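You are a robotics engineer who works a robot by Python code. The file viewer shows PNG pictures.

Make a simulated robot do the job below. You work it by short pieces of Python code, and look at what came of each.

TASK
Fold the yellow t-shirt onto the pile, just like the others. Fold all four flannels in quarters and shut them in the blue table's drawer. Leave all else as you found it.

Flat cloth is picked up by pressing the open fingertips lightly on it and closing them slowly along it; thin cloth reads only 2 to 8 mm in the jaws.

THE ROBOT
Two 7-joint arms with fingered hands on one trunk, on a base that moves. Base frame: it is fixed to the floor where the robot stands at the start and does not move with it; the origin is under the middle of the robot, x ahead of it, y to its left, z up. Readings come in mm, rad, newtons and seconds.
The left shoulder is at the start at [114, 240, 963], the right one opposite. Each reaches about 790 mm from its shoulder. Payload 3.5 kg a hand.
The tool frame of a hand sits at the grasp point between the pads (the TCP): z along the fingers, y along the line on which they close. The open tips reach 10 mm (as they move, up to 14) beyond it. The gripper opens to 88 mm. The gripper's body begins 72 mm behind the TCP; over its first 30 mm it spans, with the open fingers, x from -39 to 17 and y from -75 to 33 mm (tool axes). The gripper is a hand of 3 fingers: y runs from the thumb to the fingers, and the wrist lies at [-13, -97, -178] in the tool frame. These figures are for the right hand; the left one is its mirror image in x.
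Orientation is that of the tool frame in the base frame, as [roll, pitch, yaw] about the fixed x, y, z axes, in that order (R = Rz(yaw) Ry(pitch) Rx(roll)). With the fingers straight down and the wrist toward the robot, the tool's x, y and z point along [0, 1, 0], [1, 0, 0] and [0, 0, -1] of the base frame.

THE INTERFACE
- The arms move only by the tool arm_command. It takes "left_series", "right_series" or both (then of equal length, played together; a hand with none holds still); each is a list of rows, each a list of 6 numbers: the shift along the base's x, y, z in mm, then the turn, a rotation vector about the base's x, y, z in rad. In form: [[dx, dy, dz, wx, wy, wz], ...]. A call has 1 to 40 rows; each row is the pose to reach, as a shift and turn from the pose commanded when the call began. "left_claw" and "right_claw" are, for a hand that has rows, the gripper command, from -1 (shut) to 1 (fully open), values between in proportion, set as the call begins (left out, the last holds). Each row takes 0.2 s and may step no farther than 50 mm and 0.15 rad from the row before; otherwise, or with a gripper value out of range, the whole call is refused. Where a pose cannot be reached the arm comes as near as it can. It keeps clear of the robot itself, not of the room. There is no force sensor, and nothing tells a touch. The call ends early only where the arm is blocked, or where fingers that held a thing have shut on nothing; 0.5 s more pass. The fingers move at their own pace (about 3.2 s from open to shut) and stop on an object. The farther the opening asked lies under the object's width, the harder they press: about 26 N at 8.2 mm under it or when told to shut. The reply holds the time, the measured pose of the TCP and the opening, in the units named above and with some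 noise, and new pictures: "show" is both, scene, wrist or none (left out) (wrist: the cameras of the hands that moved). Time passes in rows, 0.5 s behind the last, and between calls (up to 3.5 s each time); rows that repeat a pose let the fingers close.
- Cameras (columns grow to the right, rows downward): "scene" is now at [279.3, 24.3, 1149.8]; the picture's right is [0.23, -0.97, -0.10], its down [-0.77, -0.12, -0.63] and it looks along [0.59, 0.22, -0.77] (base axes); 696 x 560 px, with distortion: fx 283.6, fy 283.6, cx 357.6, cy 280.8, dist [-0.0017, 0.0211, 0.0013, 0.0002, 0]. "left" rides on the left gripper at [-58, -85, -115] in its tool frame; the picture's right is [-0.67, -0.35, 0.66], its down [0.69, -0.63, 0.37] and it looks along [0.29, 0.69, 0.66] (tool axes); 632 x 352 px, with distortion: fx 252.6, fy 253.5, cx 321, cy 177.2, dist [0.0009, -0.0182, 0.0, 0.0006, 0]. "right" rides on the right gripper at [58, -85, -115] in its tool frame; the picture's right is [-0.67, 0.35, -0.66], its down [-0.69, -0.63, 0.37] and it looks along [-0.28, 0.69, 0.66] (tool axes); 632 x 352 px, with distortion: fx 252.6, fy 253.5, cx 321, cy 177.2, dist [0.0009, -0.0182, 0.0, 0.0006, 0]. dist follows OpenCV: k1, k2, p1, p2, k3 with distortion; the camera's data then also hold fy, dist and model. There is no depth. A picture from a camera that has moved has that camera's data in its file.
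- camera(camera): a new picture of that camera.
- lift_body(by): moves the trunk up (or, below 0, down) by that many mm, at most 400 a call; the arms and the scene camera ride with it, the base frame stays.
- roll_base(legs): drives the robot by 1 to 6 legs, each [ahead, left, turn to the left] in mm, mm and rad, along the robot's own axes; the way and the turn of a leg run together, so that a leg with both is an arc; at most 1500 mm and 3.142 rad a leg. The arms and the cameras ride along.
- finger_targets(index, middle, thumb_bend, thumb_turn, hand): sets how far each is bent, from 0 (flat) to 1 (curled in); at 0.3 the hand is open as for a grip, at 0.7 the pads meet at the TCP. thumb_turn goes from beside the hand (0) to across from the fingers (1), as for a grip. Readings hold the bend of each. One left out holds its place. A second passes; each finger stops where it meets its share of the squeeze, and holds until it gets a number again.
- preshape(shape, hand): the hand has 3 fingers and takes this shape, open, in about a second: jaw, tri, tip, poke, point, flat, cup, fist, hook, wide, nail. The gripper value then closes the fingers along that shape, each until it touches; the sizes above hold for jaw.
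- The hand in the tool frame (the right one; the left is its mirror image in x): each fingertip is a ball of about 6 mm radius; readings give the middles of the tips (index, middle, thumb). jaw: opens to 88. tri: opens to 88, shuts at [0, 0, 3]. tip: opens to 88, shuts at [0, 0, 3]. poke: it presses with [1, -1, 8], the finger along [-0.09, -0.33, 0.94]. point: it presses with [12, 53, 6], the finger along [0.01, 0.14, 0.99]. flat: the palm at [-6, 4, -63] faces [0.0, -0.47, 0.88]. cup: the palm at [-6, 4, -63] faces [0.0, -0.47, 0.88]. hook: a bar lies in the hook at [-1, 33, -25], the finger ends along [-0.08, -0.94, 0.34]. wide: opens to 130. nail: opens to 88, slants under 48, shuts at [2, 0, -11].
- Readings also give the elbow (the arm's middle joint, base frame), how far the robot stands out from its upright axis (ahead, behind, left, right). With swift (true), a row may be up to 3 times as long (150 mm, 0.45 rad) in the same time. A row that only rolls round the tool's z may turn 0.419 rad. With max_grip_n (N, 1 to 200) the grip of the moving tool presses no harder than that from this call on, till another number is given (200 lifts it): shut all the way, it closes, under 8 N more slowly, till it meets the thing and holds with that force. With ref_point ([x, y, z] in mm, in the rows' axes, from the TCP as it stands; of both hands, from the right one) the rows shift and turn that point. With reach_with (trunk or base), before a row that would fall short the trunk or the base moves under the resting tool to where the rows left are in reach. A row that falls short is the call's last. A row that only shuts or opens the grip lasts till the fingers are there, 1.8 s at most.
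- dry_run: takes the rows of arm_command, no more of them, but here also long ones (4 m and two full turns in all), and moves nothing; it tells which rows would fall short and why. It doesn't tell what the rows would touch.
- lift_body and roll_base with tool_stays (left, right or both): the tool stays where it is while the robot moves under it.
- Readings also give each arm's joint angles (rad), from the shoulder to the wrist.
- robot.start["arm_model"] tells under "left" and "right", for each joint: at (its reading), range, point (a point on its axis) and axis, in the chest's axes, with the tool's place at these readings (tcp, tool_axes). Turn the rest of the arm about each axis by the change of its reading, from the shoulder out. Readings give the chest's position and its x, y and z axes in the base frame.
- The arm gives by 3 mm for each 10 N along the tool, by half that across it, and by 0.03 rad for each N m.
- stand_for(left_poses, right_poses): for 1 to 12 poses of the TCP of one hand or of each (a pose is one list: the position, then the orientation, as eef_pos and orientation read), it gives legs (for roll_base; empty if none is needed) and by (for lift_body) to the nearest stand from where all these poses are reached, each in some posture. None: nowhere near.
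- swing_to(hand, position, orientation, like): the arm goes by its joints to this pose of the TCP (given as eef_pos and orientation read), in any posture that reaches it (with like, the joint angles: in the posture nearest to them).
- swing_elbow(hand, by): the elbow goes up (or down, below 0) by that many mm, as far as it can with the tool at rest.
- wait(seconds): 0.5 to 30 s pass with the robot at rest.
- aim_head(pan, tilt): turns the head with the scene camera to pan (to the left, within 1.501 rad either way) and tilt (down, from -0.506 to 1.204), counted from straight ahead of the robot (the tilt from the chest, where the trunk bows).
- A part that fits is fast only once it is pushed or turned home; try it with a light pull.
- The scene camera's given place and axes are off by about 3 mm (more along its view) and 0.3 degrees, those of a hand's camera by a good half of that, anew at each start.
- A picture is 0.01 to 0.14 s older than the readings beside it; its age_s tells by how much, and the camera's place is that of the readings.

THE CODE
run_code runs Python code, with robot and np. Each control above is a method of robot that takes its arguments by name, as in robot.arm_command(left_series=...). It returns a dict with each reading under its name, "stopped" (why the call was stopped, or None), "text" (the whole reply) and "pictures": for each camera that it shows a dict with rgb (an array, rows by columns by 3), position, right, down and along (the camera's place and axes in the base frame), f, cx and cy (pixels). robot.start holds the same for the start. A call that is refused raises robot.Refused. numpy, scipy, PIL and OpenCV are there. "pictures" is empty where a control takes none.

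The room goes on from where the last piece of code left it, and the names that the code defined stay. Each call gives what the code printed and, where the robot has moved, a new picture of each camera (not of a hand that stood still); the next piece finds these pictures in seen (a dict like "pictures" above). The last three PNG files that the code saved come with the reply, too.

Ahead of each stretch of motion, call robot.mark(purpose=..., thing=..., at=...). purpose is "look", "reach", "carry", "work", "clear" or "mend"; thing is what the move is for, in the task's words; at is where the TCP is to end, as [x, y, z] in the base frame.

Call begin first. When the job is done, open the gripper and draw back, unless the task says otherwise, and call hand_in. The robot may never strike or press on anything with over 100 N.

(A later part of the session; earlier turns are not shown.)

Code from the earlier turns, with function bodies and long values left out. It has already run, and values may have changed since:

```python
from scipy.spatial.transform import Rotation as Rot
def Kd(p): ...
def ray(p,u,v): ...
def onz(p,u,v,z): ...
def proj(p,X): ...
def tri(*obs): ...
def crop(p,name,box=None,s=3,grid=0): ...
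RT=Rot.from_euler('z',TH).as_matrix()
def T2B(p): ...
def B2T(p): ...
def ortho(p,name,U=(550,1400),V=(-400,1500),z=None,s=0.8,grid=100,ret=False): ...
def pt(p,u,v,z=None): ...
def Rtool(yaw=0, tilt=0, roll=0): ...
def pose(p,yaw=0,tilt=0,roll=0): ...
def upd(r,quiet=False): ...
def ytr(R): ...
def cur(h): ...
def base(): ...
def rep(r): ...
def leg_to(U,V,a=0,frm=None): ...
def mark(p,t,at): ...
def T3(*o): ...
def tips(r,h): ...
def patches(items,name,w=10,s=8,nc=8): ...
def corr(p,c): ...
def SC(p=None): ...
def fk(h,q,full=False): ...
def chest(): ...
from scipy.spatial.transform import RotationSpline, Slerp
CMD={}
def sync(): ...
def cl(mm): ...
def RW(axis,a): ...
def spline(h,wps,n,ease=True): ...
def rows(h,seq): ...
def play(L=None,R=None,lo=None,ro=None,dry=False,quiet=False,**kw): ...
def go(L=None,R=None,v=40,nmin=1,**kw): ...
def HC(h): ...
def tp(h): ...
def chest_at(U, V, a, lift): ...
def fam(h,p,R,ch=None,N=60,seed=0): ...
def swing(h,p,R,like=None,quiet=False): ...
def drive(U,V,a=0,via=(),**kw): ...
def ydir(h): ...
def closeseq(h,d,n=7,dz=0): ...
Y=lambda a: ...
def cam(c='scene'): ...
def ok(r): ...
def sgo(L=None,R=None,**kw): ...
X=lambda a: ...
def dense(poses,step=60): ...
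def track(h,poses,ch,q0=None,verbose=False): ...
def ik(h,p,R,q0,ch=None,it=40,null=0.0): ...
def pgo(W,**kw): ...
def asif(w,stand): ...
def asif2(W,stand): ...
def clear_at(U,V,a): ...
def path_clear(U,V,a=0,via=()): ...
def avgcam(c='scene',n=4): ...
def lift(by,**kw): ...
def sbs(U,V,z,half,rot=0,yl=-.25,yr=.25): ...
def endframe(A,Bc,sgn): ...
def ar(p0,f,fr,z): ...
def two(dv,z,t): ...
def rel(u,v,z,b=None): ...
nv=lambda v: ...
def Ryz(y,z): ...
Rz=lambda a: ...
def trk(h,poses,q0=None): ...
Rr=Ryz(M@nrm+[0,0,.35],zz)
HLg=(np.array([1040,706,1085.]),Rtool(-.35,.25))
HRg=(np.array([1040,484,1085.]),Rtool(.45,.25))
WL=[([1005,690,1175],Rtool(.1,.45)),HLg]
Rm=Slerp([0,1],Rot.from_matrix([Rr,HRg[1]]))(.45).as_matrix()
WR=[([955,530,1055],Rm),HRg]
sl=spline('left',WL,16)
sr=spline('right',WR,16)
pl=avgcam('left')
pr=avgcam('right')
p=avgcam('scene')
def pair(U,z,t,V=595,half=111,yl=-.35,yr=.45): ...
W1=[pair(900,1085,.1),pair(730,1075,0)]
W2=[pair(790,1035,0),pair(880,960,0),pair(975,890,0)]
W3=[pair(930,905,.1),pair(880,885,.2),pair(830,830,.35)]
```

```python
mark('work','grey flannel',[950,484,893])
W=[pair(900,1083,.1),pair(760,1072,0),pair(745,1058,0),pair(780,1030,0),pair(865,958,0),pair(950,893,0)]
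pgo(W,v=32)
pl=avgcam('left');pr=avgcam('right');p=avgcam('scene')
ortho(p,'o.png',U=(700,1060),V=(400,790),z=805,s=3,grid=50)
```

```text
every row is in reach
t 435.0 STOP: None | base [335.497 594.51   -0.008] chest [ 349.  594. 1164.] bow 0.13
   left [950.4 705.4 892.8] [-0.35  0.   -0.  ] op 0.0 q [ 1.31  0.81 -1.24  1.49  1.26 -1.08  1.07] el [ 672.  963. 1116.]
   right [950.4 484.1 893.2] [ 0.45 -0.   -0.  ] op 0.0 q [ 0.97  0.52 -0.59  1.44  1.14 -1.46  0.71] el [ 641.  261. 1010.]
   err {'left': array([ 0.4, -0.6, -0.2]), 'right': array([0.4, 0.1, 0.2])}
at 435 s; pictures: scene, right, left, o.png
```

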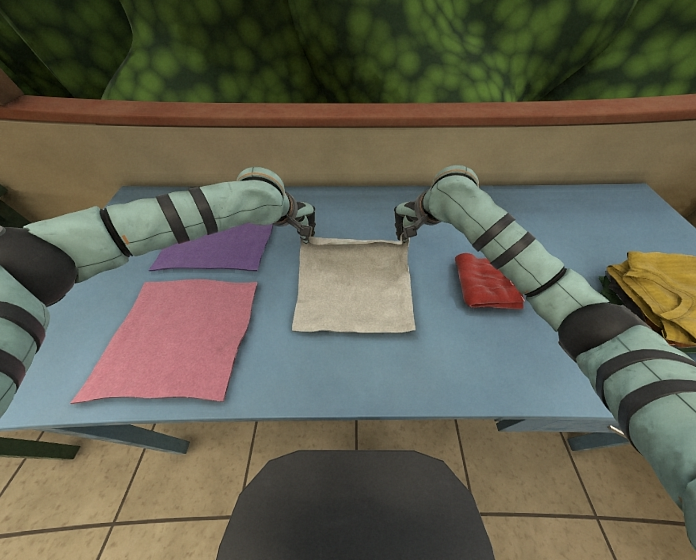

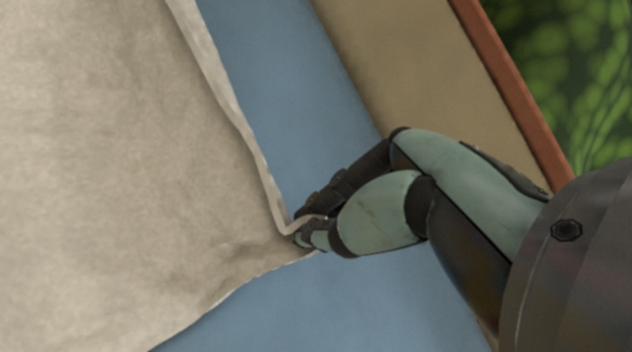

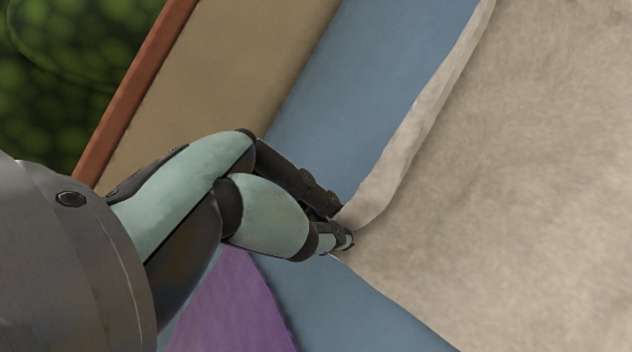

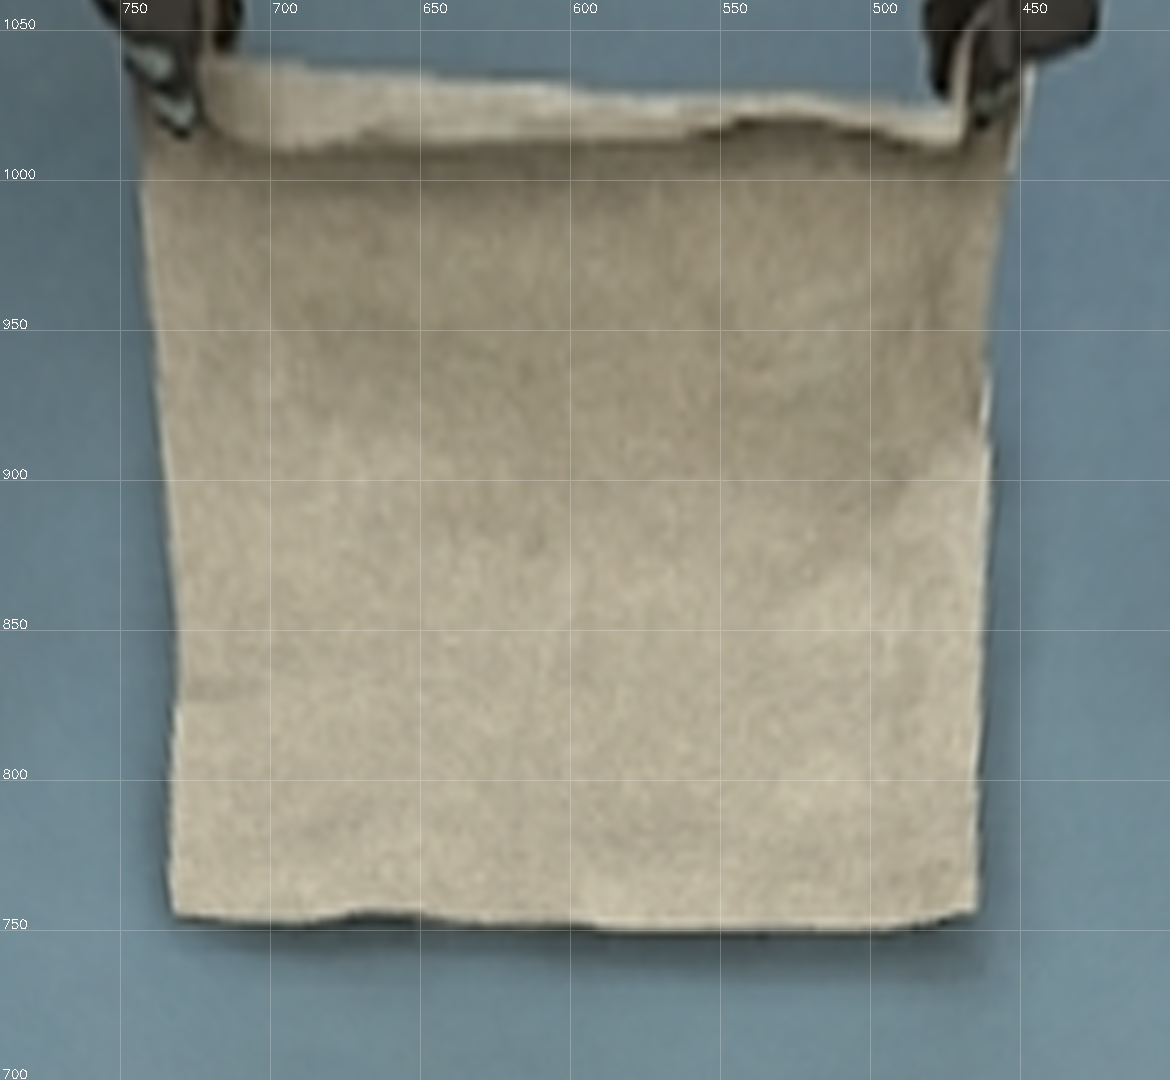

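```python
fL=np.array([783,714.]);fR=np.array([772,490.])
mark('work','grey flannel',[*fR,825])
pL=CMD['left'][0];pR=CMD['right'][0]
W=[]
for fr,z,t in[(.25,901,.08),(.55,893,.18),(.85,858,.3),(1,825,.35)]:
    W.append(((ar(pL,fL,fr,z),Y(-t)@Rtool(-.35)),(ar(pR,fR,fr,z),Y(-t)@Rtool(.45+.2*fr))))
def release(h,d,Rend,z,dist=42,rise=45):
    p0,R0=CMD[h]; d=np.array([*d,0.]);d/=np.linalg.norm(d); S_=Slerp([0,1],Rot.from_matrix([R0,Rend]))
    prof=[(2.2*i,p0[2]+(z-p0[2])*i/5,.13*i) for i in range(1,6)]+[(11+(dist-11)/3,z,.8),(11+(dist-11)*2/3,z,.9),(dist,z+3,1),(dist+8,z+rise*.4,1),(dist+10,z+rise,1)]
    return [(np.array([*(p0+d*s)[:2],zz]),S_(f).as_matrix()) for s,zz,f in prof]
We=W+[(([fL[0]-50,fL[1]+16,870],Rtool(-.35)),([fR[0]-42,fR[1]-31,870],Rtool(.65)))]
assert ok(go([w[0] for w in We],[w[1] for w in We],dry=True))
pgo(W,v=24)
p=avgcam('scene');ortho(p,'o0.png',U=(700,1060),V=(400,790),z=807,s=2.5,grid=50)
mark('clear','grey flannel',[fR[0]-42,fR[1]-31,871])
play(release('left',(-1,.32),Rtool(-.35),826),release('right',(-.8,-.6),Rtool(.65),826),lo=26,ro=26,max_grip_n=15)
p=avgcam('scene');ortho(p,'o.png',U=(700,1060),V=(400,790),z=807,s=3,grid=50)
```

```text
every row is in reach
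every row is in reach
t 437.6 STOP: None | base [335.497 594.51   -0.008] chest [ 347.  594. 1163.] bow 0.13
   left [782.5 713.3 825.9] [-0.37  0.32  0.12] op 0.0 q [ 0.84  0.95 -1.31  2.2   0.3  -1.38  1.75] el [ 582. 1034. 1030.]
   right [772.1 489.8 824.6] [ 0.68  0.27 -0.22] op 0.0 q [ 0.36  0.68 -0.72  2.18  0.46 -1.19  0.73] el [484. 187. 925.]
   err {'left': array([-0.5, -0.7,  0.9]), 'right': array([ 0.1, -0.2, -0.4])}
t 440.1 STOP: None | base [335.497 594.51   -0.008] chest [ 347.  594. 1164.] bow 0.12
   left [733.2 729.4 870.7] [-0.35 -0.   -0.01] op 26.6 q [ 1.03  1.12 -1.28  2.37  0.93 -1.43  1.71] el [ 596. 1054. 1100.]
   right [731.  458.6 871.1] [0.65 0.   0.  ] op 26.6 q [ 0.51  0.86 -0.62  2.31  1.14 -1.54  0.93] el [520. 148. 980.]
   err {'left': array([-0.3, -0.4, -0.3]), 'right': array([ 0.6, -0.2,  0.1])}
at 440 s; pictures: scene, right, left, o0.png, o.png
```

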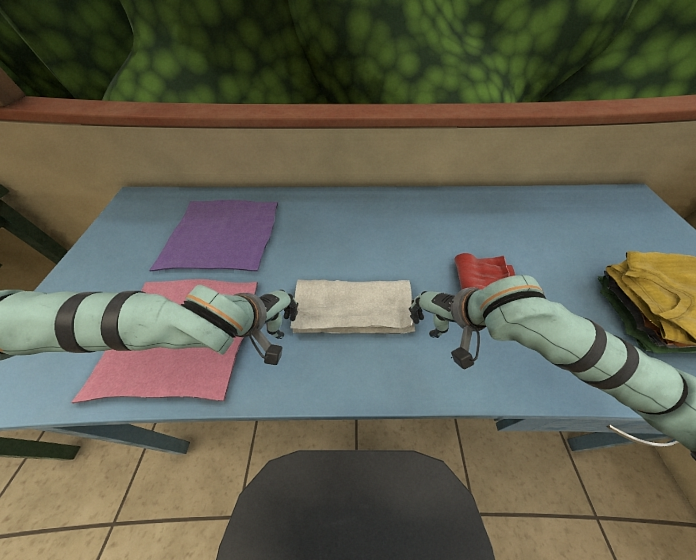

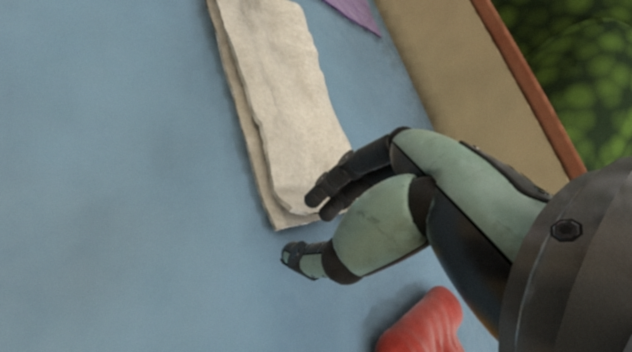

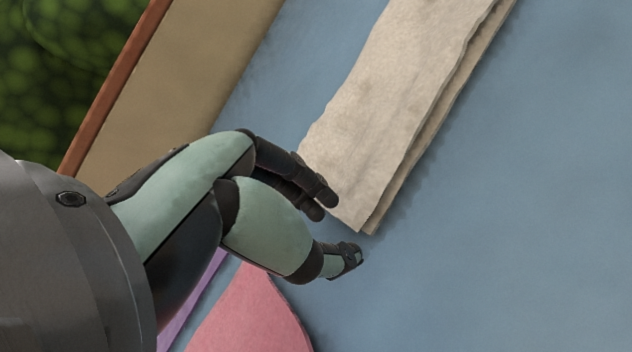

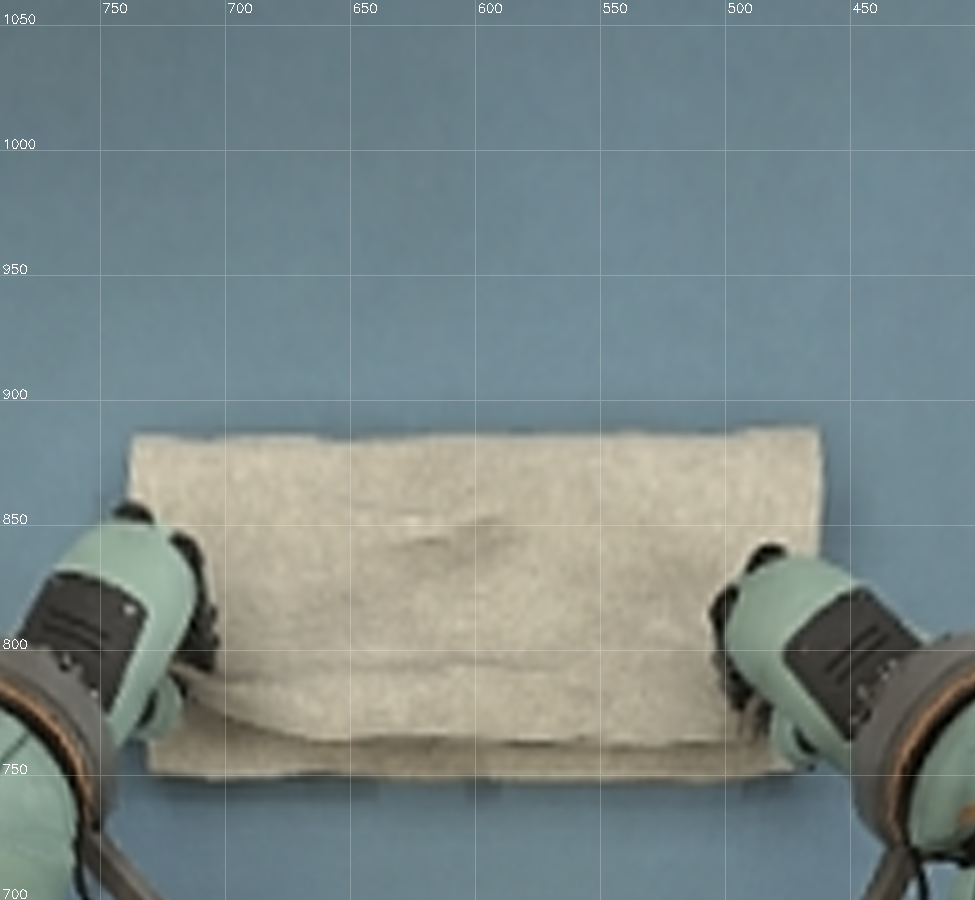

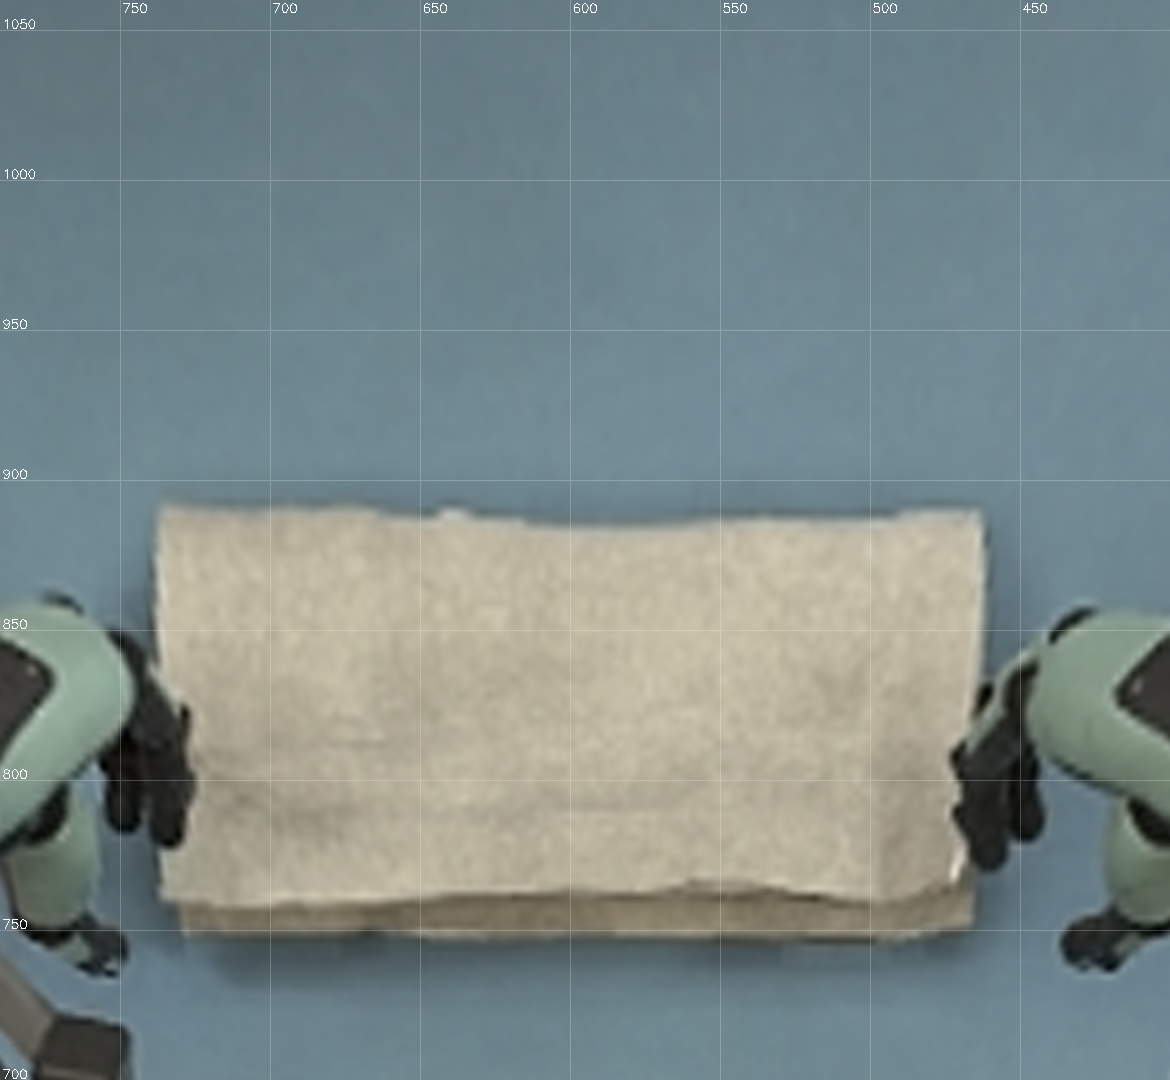

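```python
gR=np.array([780,482.]);gL=np.array([865,481.]); fR=np.array([778,700.]); fL=np.array([863,702.])
RR0=Rtool(np.pi/2,.07); RL0=Rtool(-np.pi/2,-.07)
WR=[([755,462,872],Rtool(1.25,.05)),([*gR,850],RR0),([*gR,832],RR0)]
WL=[([820,650,888],Rtool(-1.05,-.02)),([gL[0],gL[1]+50,875],Rtool(-1.5,-.05)),([gL[0],gL[1]+3,850],RL0),([*gL,832],RL0)]
FR=[([*gR,806],RR0),([*(gR+fR)/2,900],Rtool(np.pi/2,-.2)),([*fR,826],Rtool(np.pi/2,-.4)),([fR[0],fR[1]+55,840],Rtool(np.pi/2,0))]
FL=[([*gL,806],RL0),([*(gL+fL)/2,900],Rtool(-np.pi/2,.2)),([*fL,826],Rtool(-np.pi/2,.4)),([fL[0],fL[1]+55,840],Rtool(-np.pi/2,0))]
sl=spline('left',WL,13);sr=spline('right',WR,13)
def ext(seq,W,n=3):
    o=list(seq)
    for w in W:
        a=o[-1]; S_=Slerp([0,1],Rot.from_matrix([a[1],w[1]]))
        o+=[(np.array(a[0])+(np.array(w[0])-a[0])*k/n,S_(k/n).as_matrix()) for k in range(1,n+1)]
    return o
assert ok(play(ext(sl,FL),ext(sr,FR),dry=True))
mark('reach','grey flannel',[*gR,809.5])
play(sl,sr,lo=42,ro=42)
pl=cam('left');pr=cam('right');p=cam('scene')
crop(pl,'l.png',None,2,50); crop(pr,'r.png',None,2,50)
print(tp('left'),tp('right'))
```

```text
every row is in reach
t 443.7 STOP: None | base [335.497 594.51   -0.008] chest [ 348.  592. 1164.] bow 0.13
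   left [865.7 479.2 831.7] [-1.57 -0.07 -0.  ] op 41.8 q [ 1.4   0.16 -1.24  0.83  1.99 -1.12 -0.5 ] el [ 688.  774. 1077.]
   right [780.4 482.  831.1] [1.57 0.07 0.  ] op 40.7 q [ 0.7   0.75 -0.66  1.73  1.86 -1.41 -0.44] el [573. 186. 985.]
   err {'left': array([ 0.7, -1.8, -0.3]), 'right': array([ 0.4,  0. , -0.9])}
[[860.1 452.5 827.5]
 [875.2 452.6 826.5]
 [866.2 506.9 830.6]] [[775.6 508.9 830.4]
 [790.2 509.7 829.3]
 [780.  455.2 827. ]]
at 444 s; pictures: scene, right, left, l.png, r.png
```

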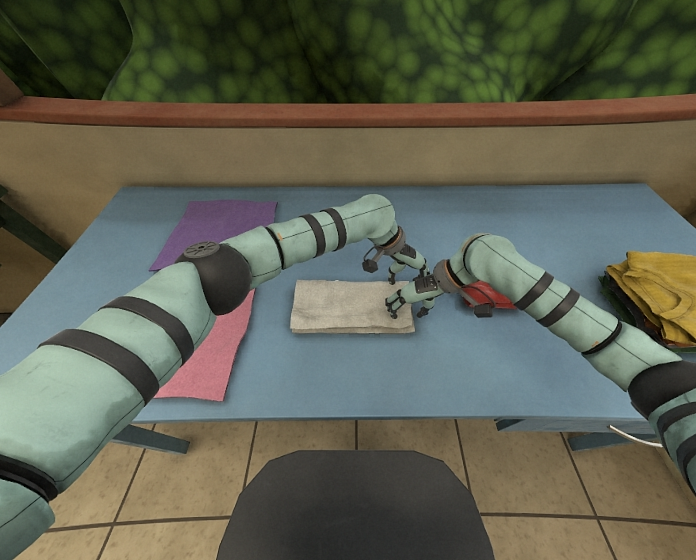

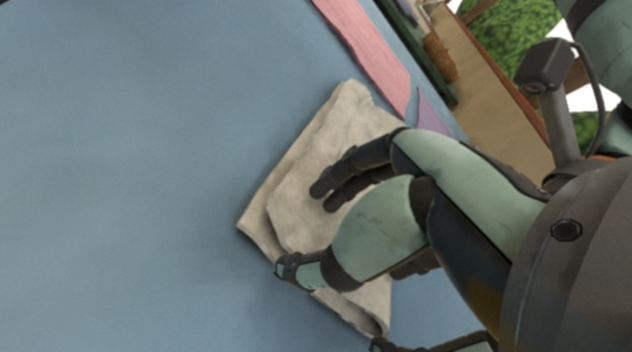

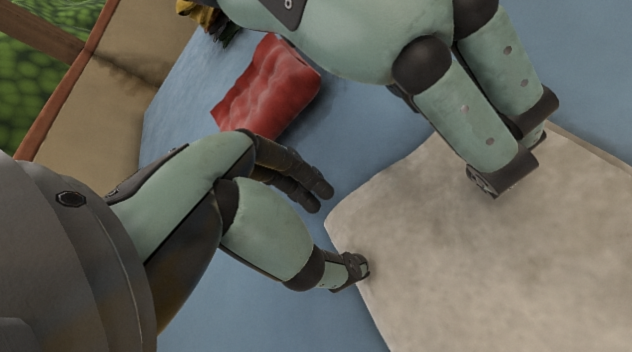

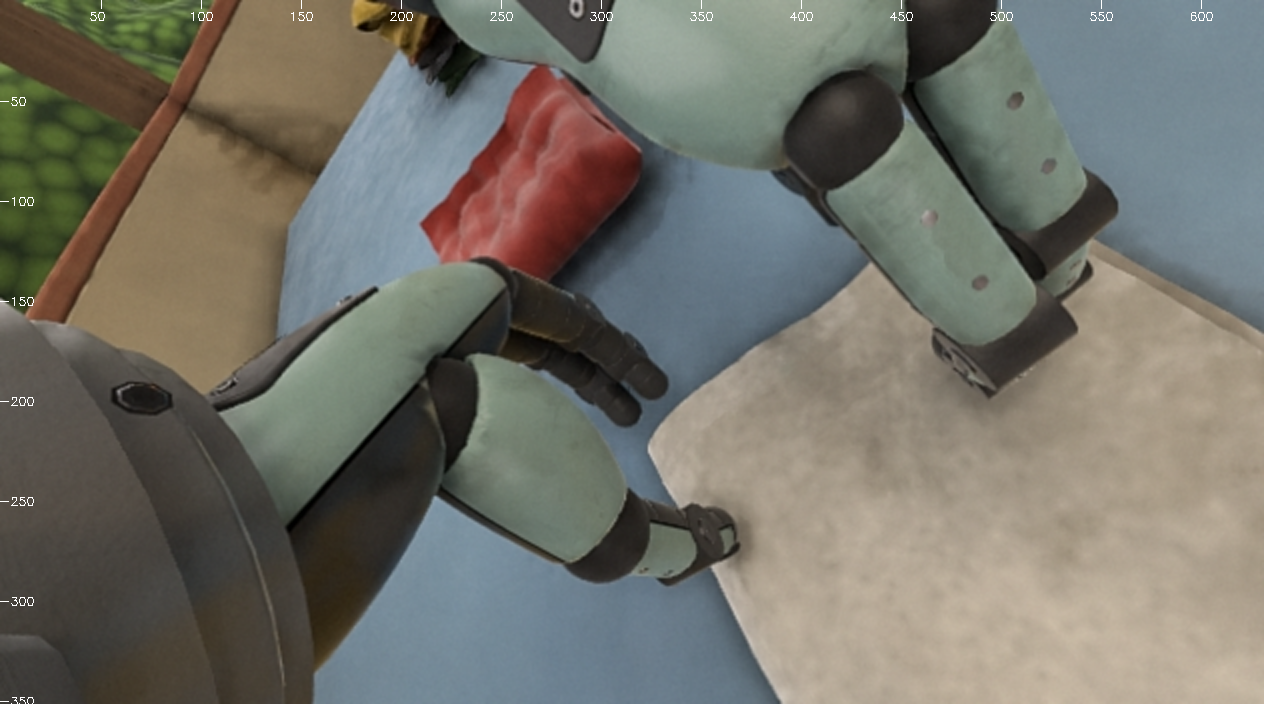

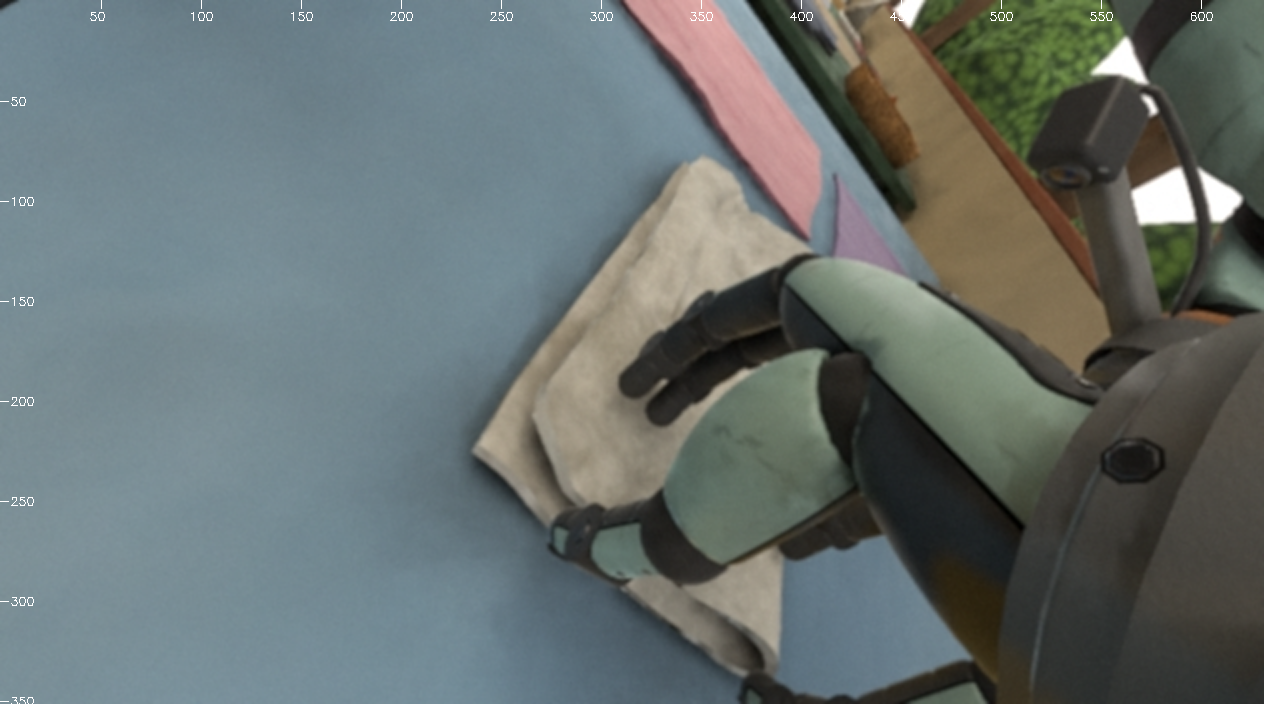

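```python
pr=avgcam('right',8);p=avgcam('scene',8)
crop(pr,'r.png',(220,160,340,280),8,10);crop(p,'s.png',(370,290,440,345),14,10)
for uv in [(237,226),(272,262),(320,297),(370,335)]: print('b',uv,pt(pr,*uv,805).round(1))
for uv in [(275,187),(266,207),(278,242),(288,252)]: print('t',uv,pt(pr,*uv,812).round(1),pt(pr,*uv,820).round(1))
for uv in [(324,223),(345,198),(380,170),(430,135)]: print('l',uv,pt(pl,*uv,812).round(1),pt(pl,*uv,820).round(1))
```

```text
b (237, 226) [751.7 468.  805. ]
b (272, 262) [781.9 464.3 805. ]
b (320, 297) [824.1 466.4 805. ]
b (370, 335) [877.1 468.  805. ]
t (275, 187) [755.6 503.6 812. ] [753.5 496.4 820. ]
t (266, 207) [758.  486.4 812. ] [755.8 480.3 820. ]
t (278, 242) [776.3 472.9 812. ] [773.  467.7 820. ]
t (288, 252) [785.3 472.1 812. ] [781.4 467.  820. ]
l (324, 223) [880.1 459.7 812. ] [876.  465.1 820. ]
l (345, 198) [856.3 456.5 812. ] [853.6 462.1 820. ]
l (380, 170) [825.2 459.6 812. ] [824.3 465.  820. ]
l (430, 135) [789. 466. 812.] [790.1 471.  820. ]
at 444 s; pictures: r.png, s.png
```

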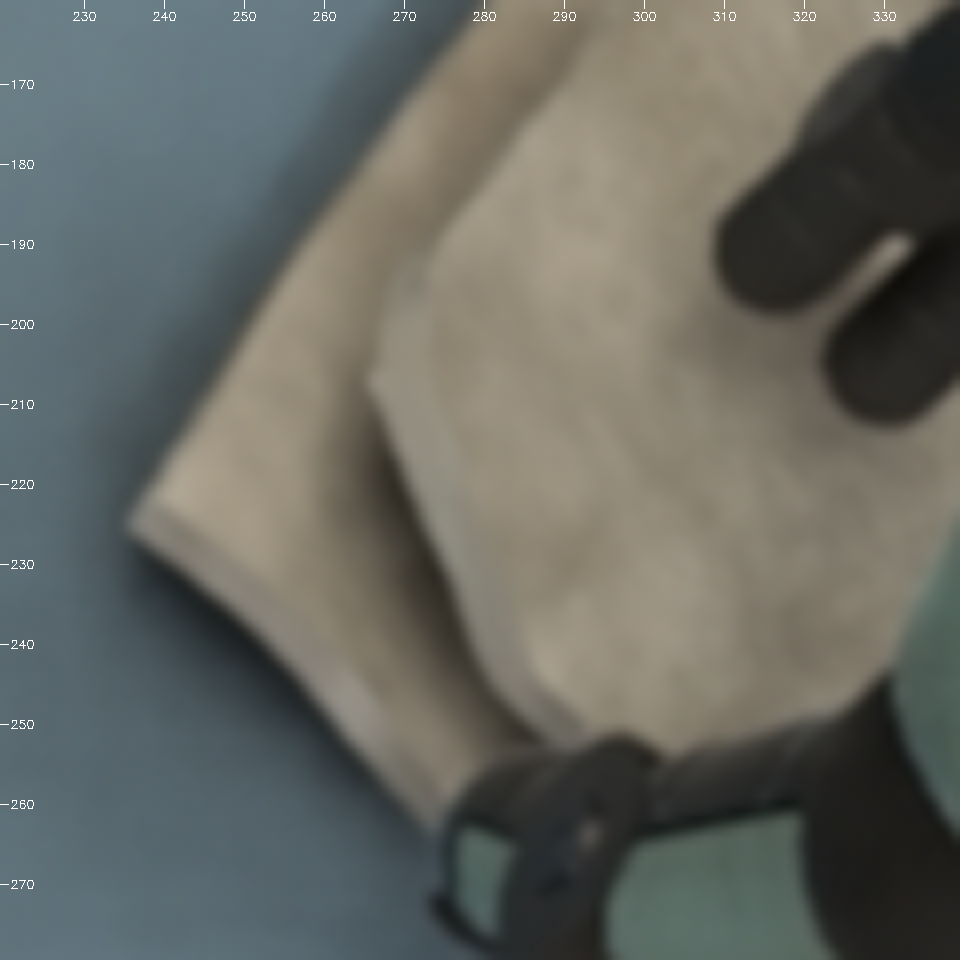

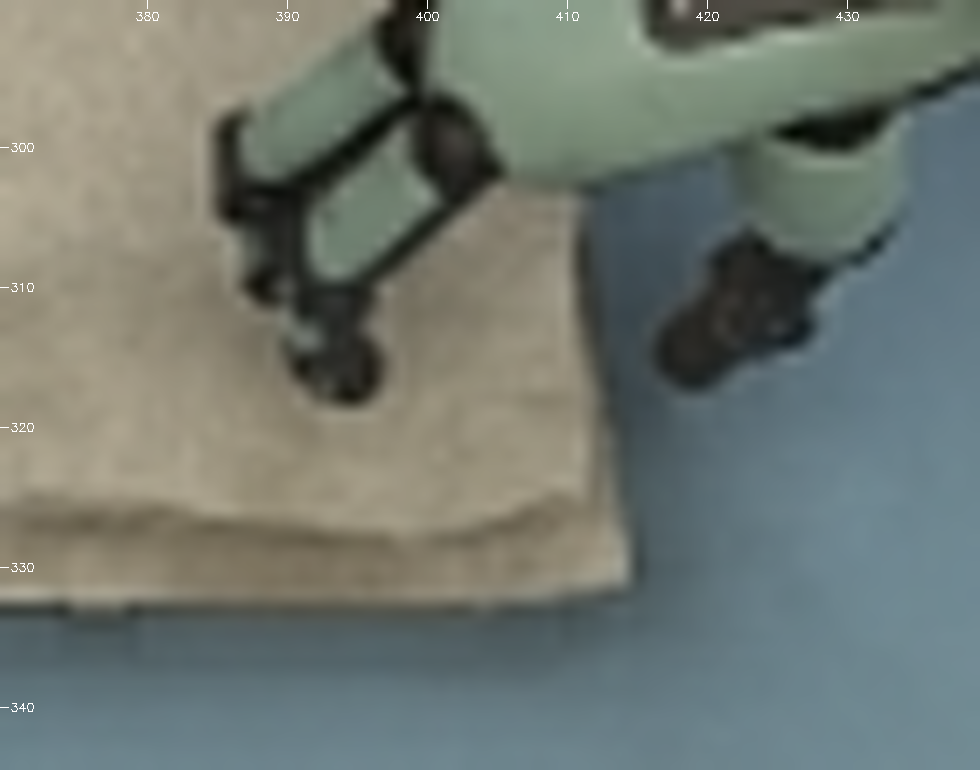

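```python
gR=np.array([779,482.]);gL=np.array([861,483.])
go([([*gL,822],RL0),([*gL,810],RL0)],[([*gR,822],RR0),([*gR,810.3],RR0)],v=10,quiet=True)
print(tp('left'),tp('right'))
play(closeseq('left',-16,9),closeseq('right',16,9),lo=0,ro=0,max_grip_n=12,quiet=True)
mark('work','grey flannel',[*fR,834])
pL=CMD['left'][0];pR=CMD['right'][0]
go([(pL+[0,2,10],RL0),(pL+[0,18,45],Rtool(-np.pi/2,.03))],[(pR+[0,2,10],RR0),(pR+[0,18,45],Rtool(np.pi/2,-.03))],v=15)
pl=cam('left');pr=cam('right');p=avgcam('scene')
crop(pl,'l.png',None,2,50); crop(pr,'r.png',None,2,50);ortho(p,'o.png',U=(700,960),V=(400,790),z=807,s=3,grid=50)
```

```text
[[854.7 454.7 807.9]
 [869.8 454.7 806.9]
 [861.7 509.3 812.3]] [[774.3 509.4 811.9]
 [789.4 510.7 811.6]
 [779.2 455.3 808.1]]
t 448.9 STOP: None | base [335.497 594.51   -0.008] chest [ 348.  593. 1164.] bow 0.13
   left [861.3 516.5 855.3] [-1.57  0.03 -0.  ] op 0.4 q [ 1.34  0.37 -1.21  1.12  2.01 -1.06 -0.48] el [ 693.  841. 1077.]
   right [779.6 516.4 854.3] [ 1.57 -0.02 -0.  ] op 5.8 q [ 0.84  0.71 -0.77  1.78  1.79 -1.46 -0.22] el [ 605.  206. 1003.]
   err {'left': array([ 0.3, -0.5,  0.3]), 'right': array([ 0.6,  0.4, -1. ])}
at 449 s; pictures: scene, right, left, l.png, r.png, o.png
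```

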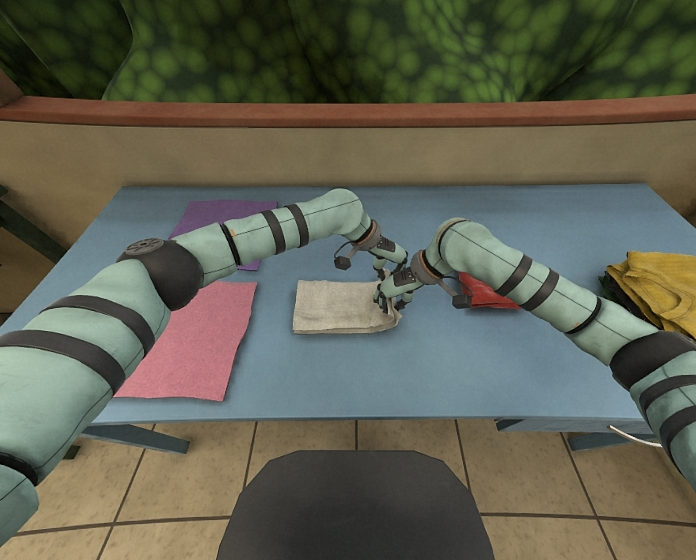

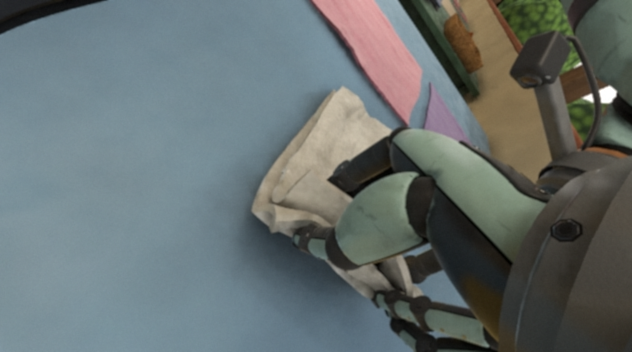

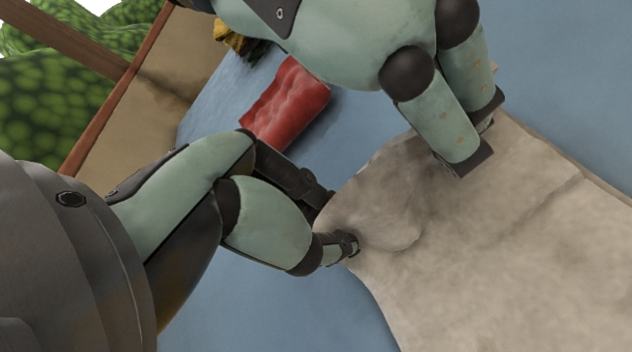

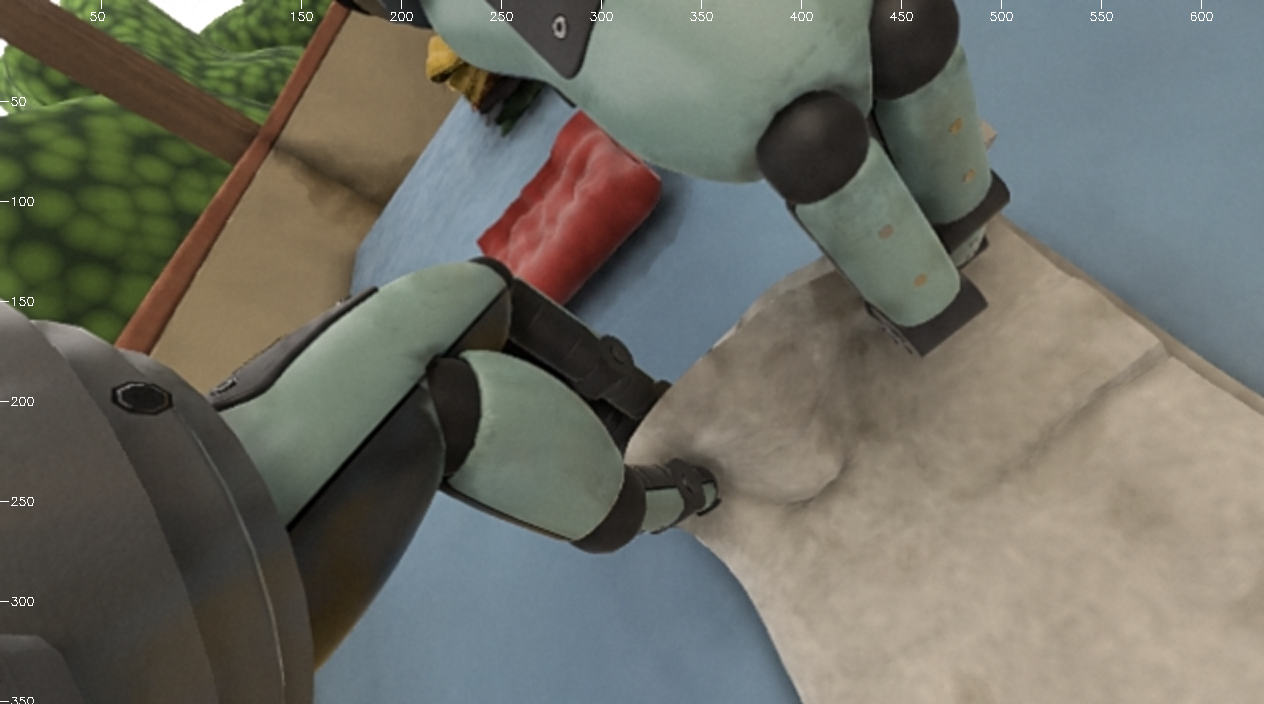

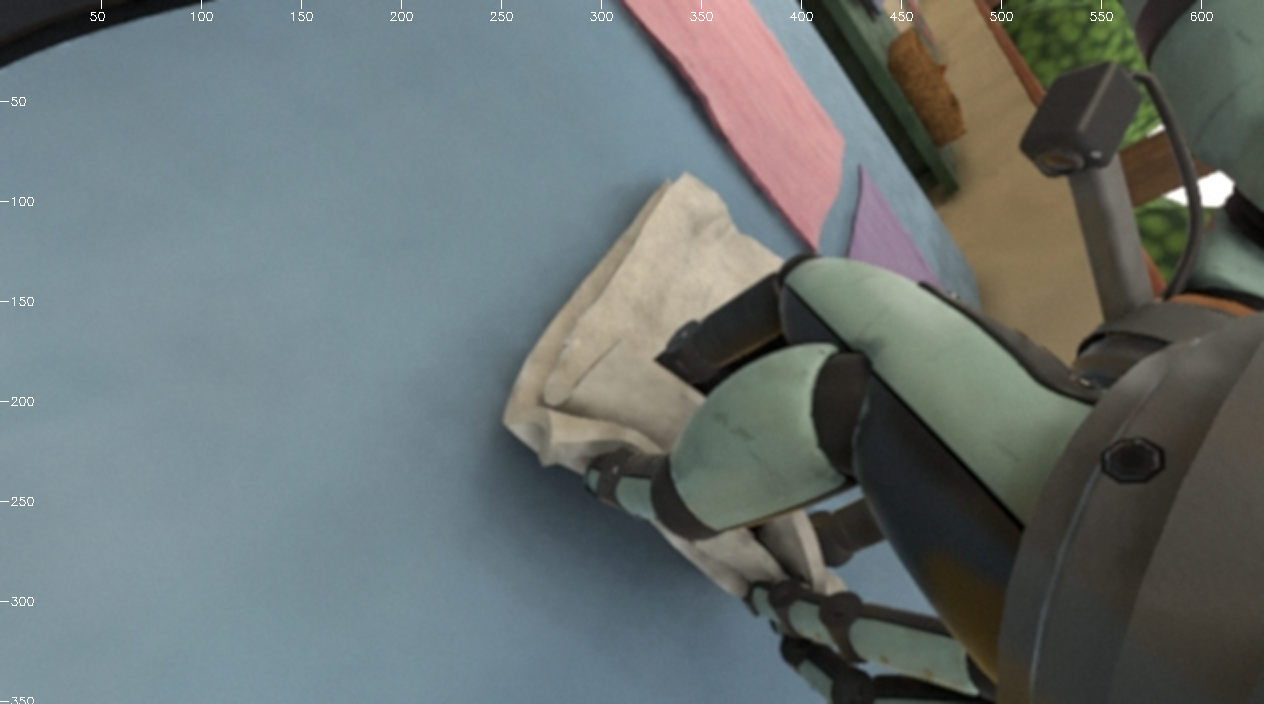

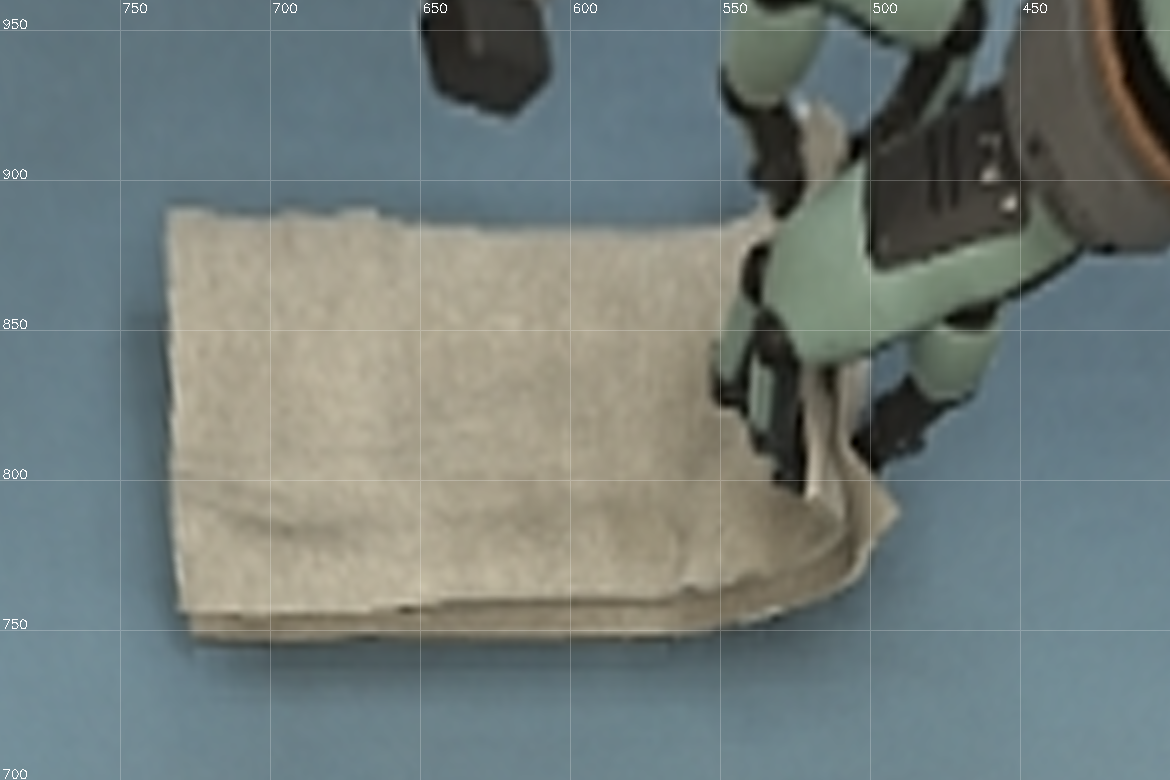

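```python
def fold2(fL,fR,s,thing,yl=-np.pi/2,yr=np.pi/2):
    # s=+1: carrying toward +V
    pL=CMD['left'][0];pR=CMD['right'][0]; W=[]
    for fr,z,t in[(.2,884,.12),(.45,897,.22),(.7,884,.32),(.92,851,.4),(1,834,.35)]:
        W.append(((ar(pL,fL,fr,z),Rtool(yl,s*t)),(ar(pR,fR,fr,z),Rtool(yr,-s*t))))
    pgo(W,v=24,quiet=True)
    mark('clear',thing,[fL[0],fL[1]+s*55,875])
    a,b_=release('left',(0,s),Rtool(yl),835,45,40),release('right',(0,s),Rtool(yr),835,45,40)
    assert ok(play(a,b_,dry=True))
    play(a,b_,lo=26,ro=26,max_grip_n=15)
fR=np.array([777,700.]); fL=np.array([860,703.])
fold2(fL,fR,1,'grey flannel')
pl=cam('left');pr=cam('right');p=avgcam('scene')
ortho(p,'o.png',U=(700,960),V=(500,850),z=812,s=3,grid=50)
```

```text
every row is in reach
every row is in reach
t 454.6 STOP: None | base [335.497 594.51   -0.008] chest [ 348.  595. 1164.] bow 0.13
   left [860.7 757.4 875.1] [-1.57  0.   -0.  ] op 26.3 q [ 1.11  0.94 -1.04  1.43  2.24 -1.28 -0.7 ] el [ 634. 1011. 1092.]
   right [777.5 754.9 875. ] [ 1.57  0.   -0.  ] op 25.9 q [ 1.18  0.13 -0.96  1.31  1.56 -1.33 -0.02] el [ 664.  398. 1024.]
   err {'left': array([ 0.7, -0.6,  0.1]), 'right': array([ 0.5, -0.1,  0. ])}
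at 455 s; pictures: scene, right, left, o.png
```

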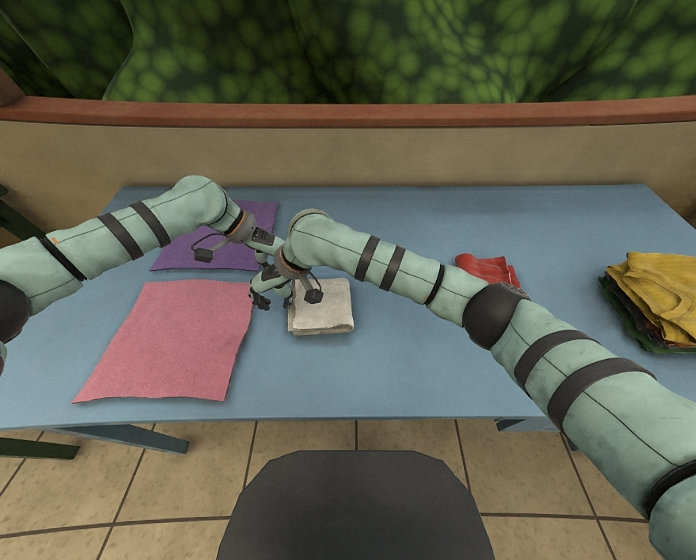

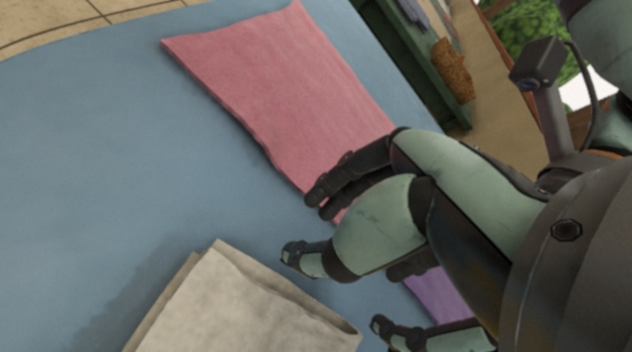

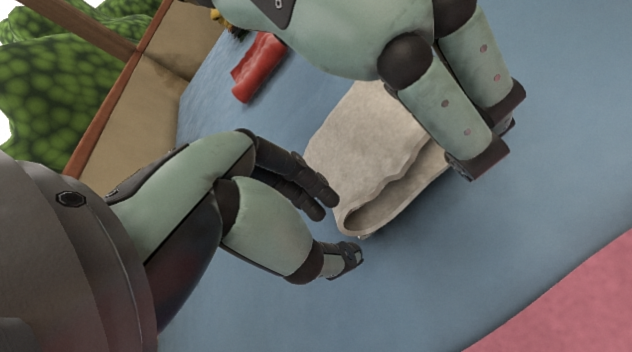

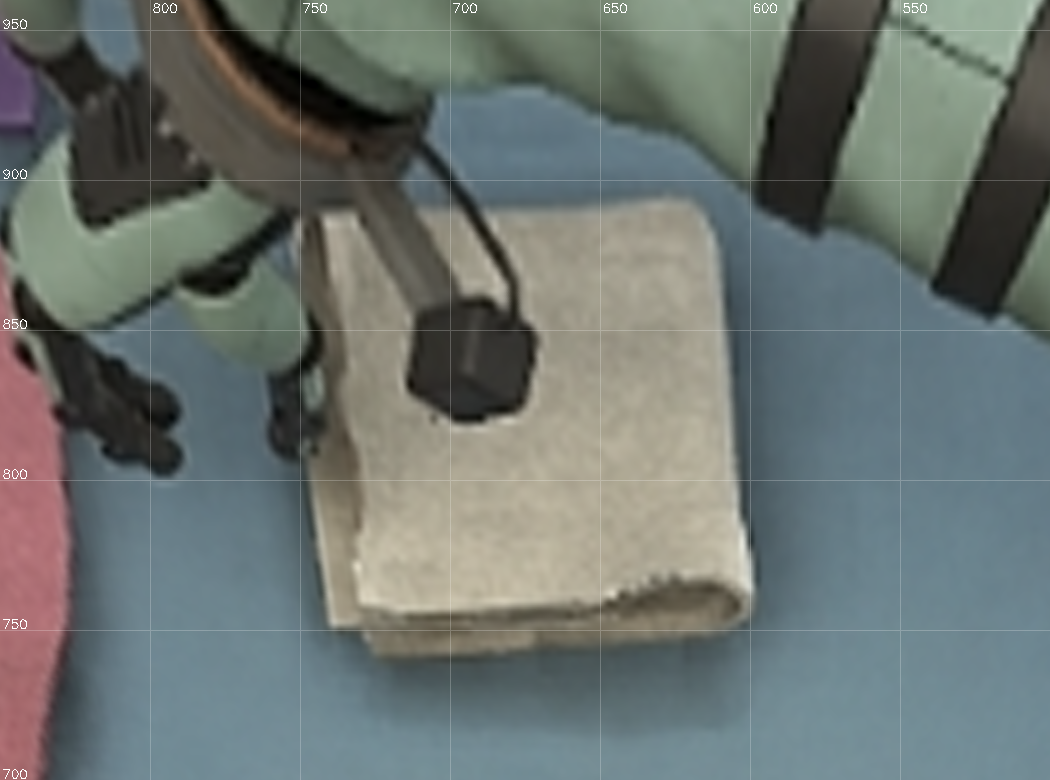

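```python
for uv in [(73,403),(223,401),(257,282),(145,282)]: print(pt(p,*uv,804).round(1))
for uv in [(150,270),(257,270)]: print(pt(p,*uv,804).round(1))
st=(215,968,0); print(path_clear(*st).min())
mark('reach','pink flannel',[868,852,810])
wl=asif(([862,1084,890],Rtool(-.25,-.04)),st); wr=asif(([862,852,890],Rtool(.25,-.04)),st)
sgo([([900,745,892],Rtool(-1.2)),wl],[([820,660,895],Rtool(1.2)),wr],lo=38,ro=38,v=45,quiet=True)
drive(*st)
pl=cam('left');pr=cam('right');p=avgcam('scene')
ortho(p,'o.png',U=(570,960),V=(780,1160),z=804,s=2.5,grid=50);ortho(pl,'ol.png',U=(780,960),V=(980,1160),z=804,s=4,grid=20);ortho(pr,'or.png',U=(780,960),V=(780,960),z=804,s=4,grid=20)
```

```text
[ 613.7 1108.8  804. ]
[611.4 841.  804. ]
[886.  835.6 804. ]
[ 886.7 1106.   804. ]
[ 924.  1110.3  804. ]
[923.5 843.4 804. ]
68.85867022712455
every row is in reach
t 460.9 STOP: None | base [216.142 965.754   0.006] chest [ 227.  967. 1164.] bow 0.13
   left [ 860.9 1083.6  889.8] [-0.25 -0.04 -0.  ] op 37.1 q [ 1.41  0.72 -1.34  1.27  1.36 -1.04  1.04] el [ 563. 1306. 1131.]
   right [861.  852.4 889.9] [ 0.25 -0.04 -0.  ] op 36.4 q [ 1.12  0.56 -0.77  1.26  1.15 -1.4   0.92] el [ 546.  643. 1048.]
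at 461 s; pictures: scene, right, left, o.png, ol.png, or.png
```

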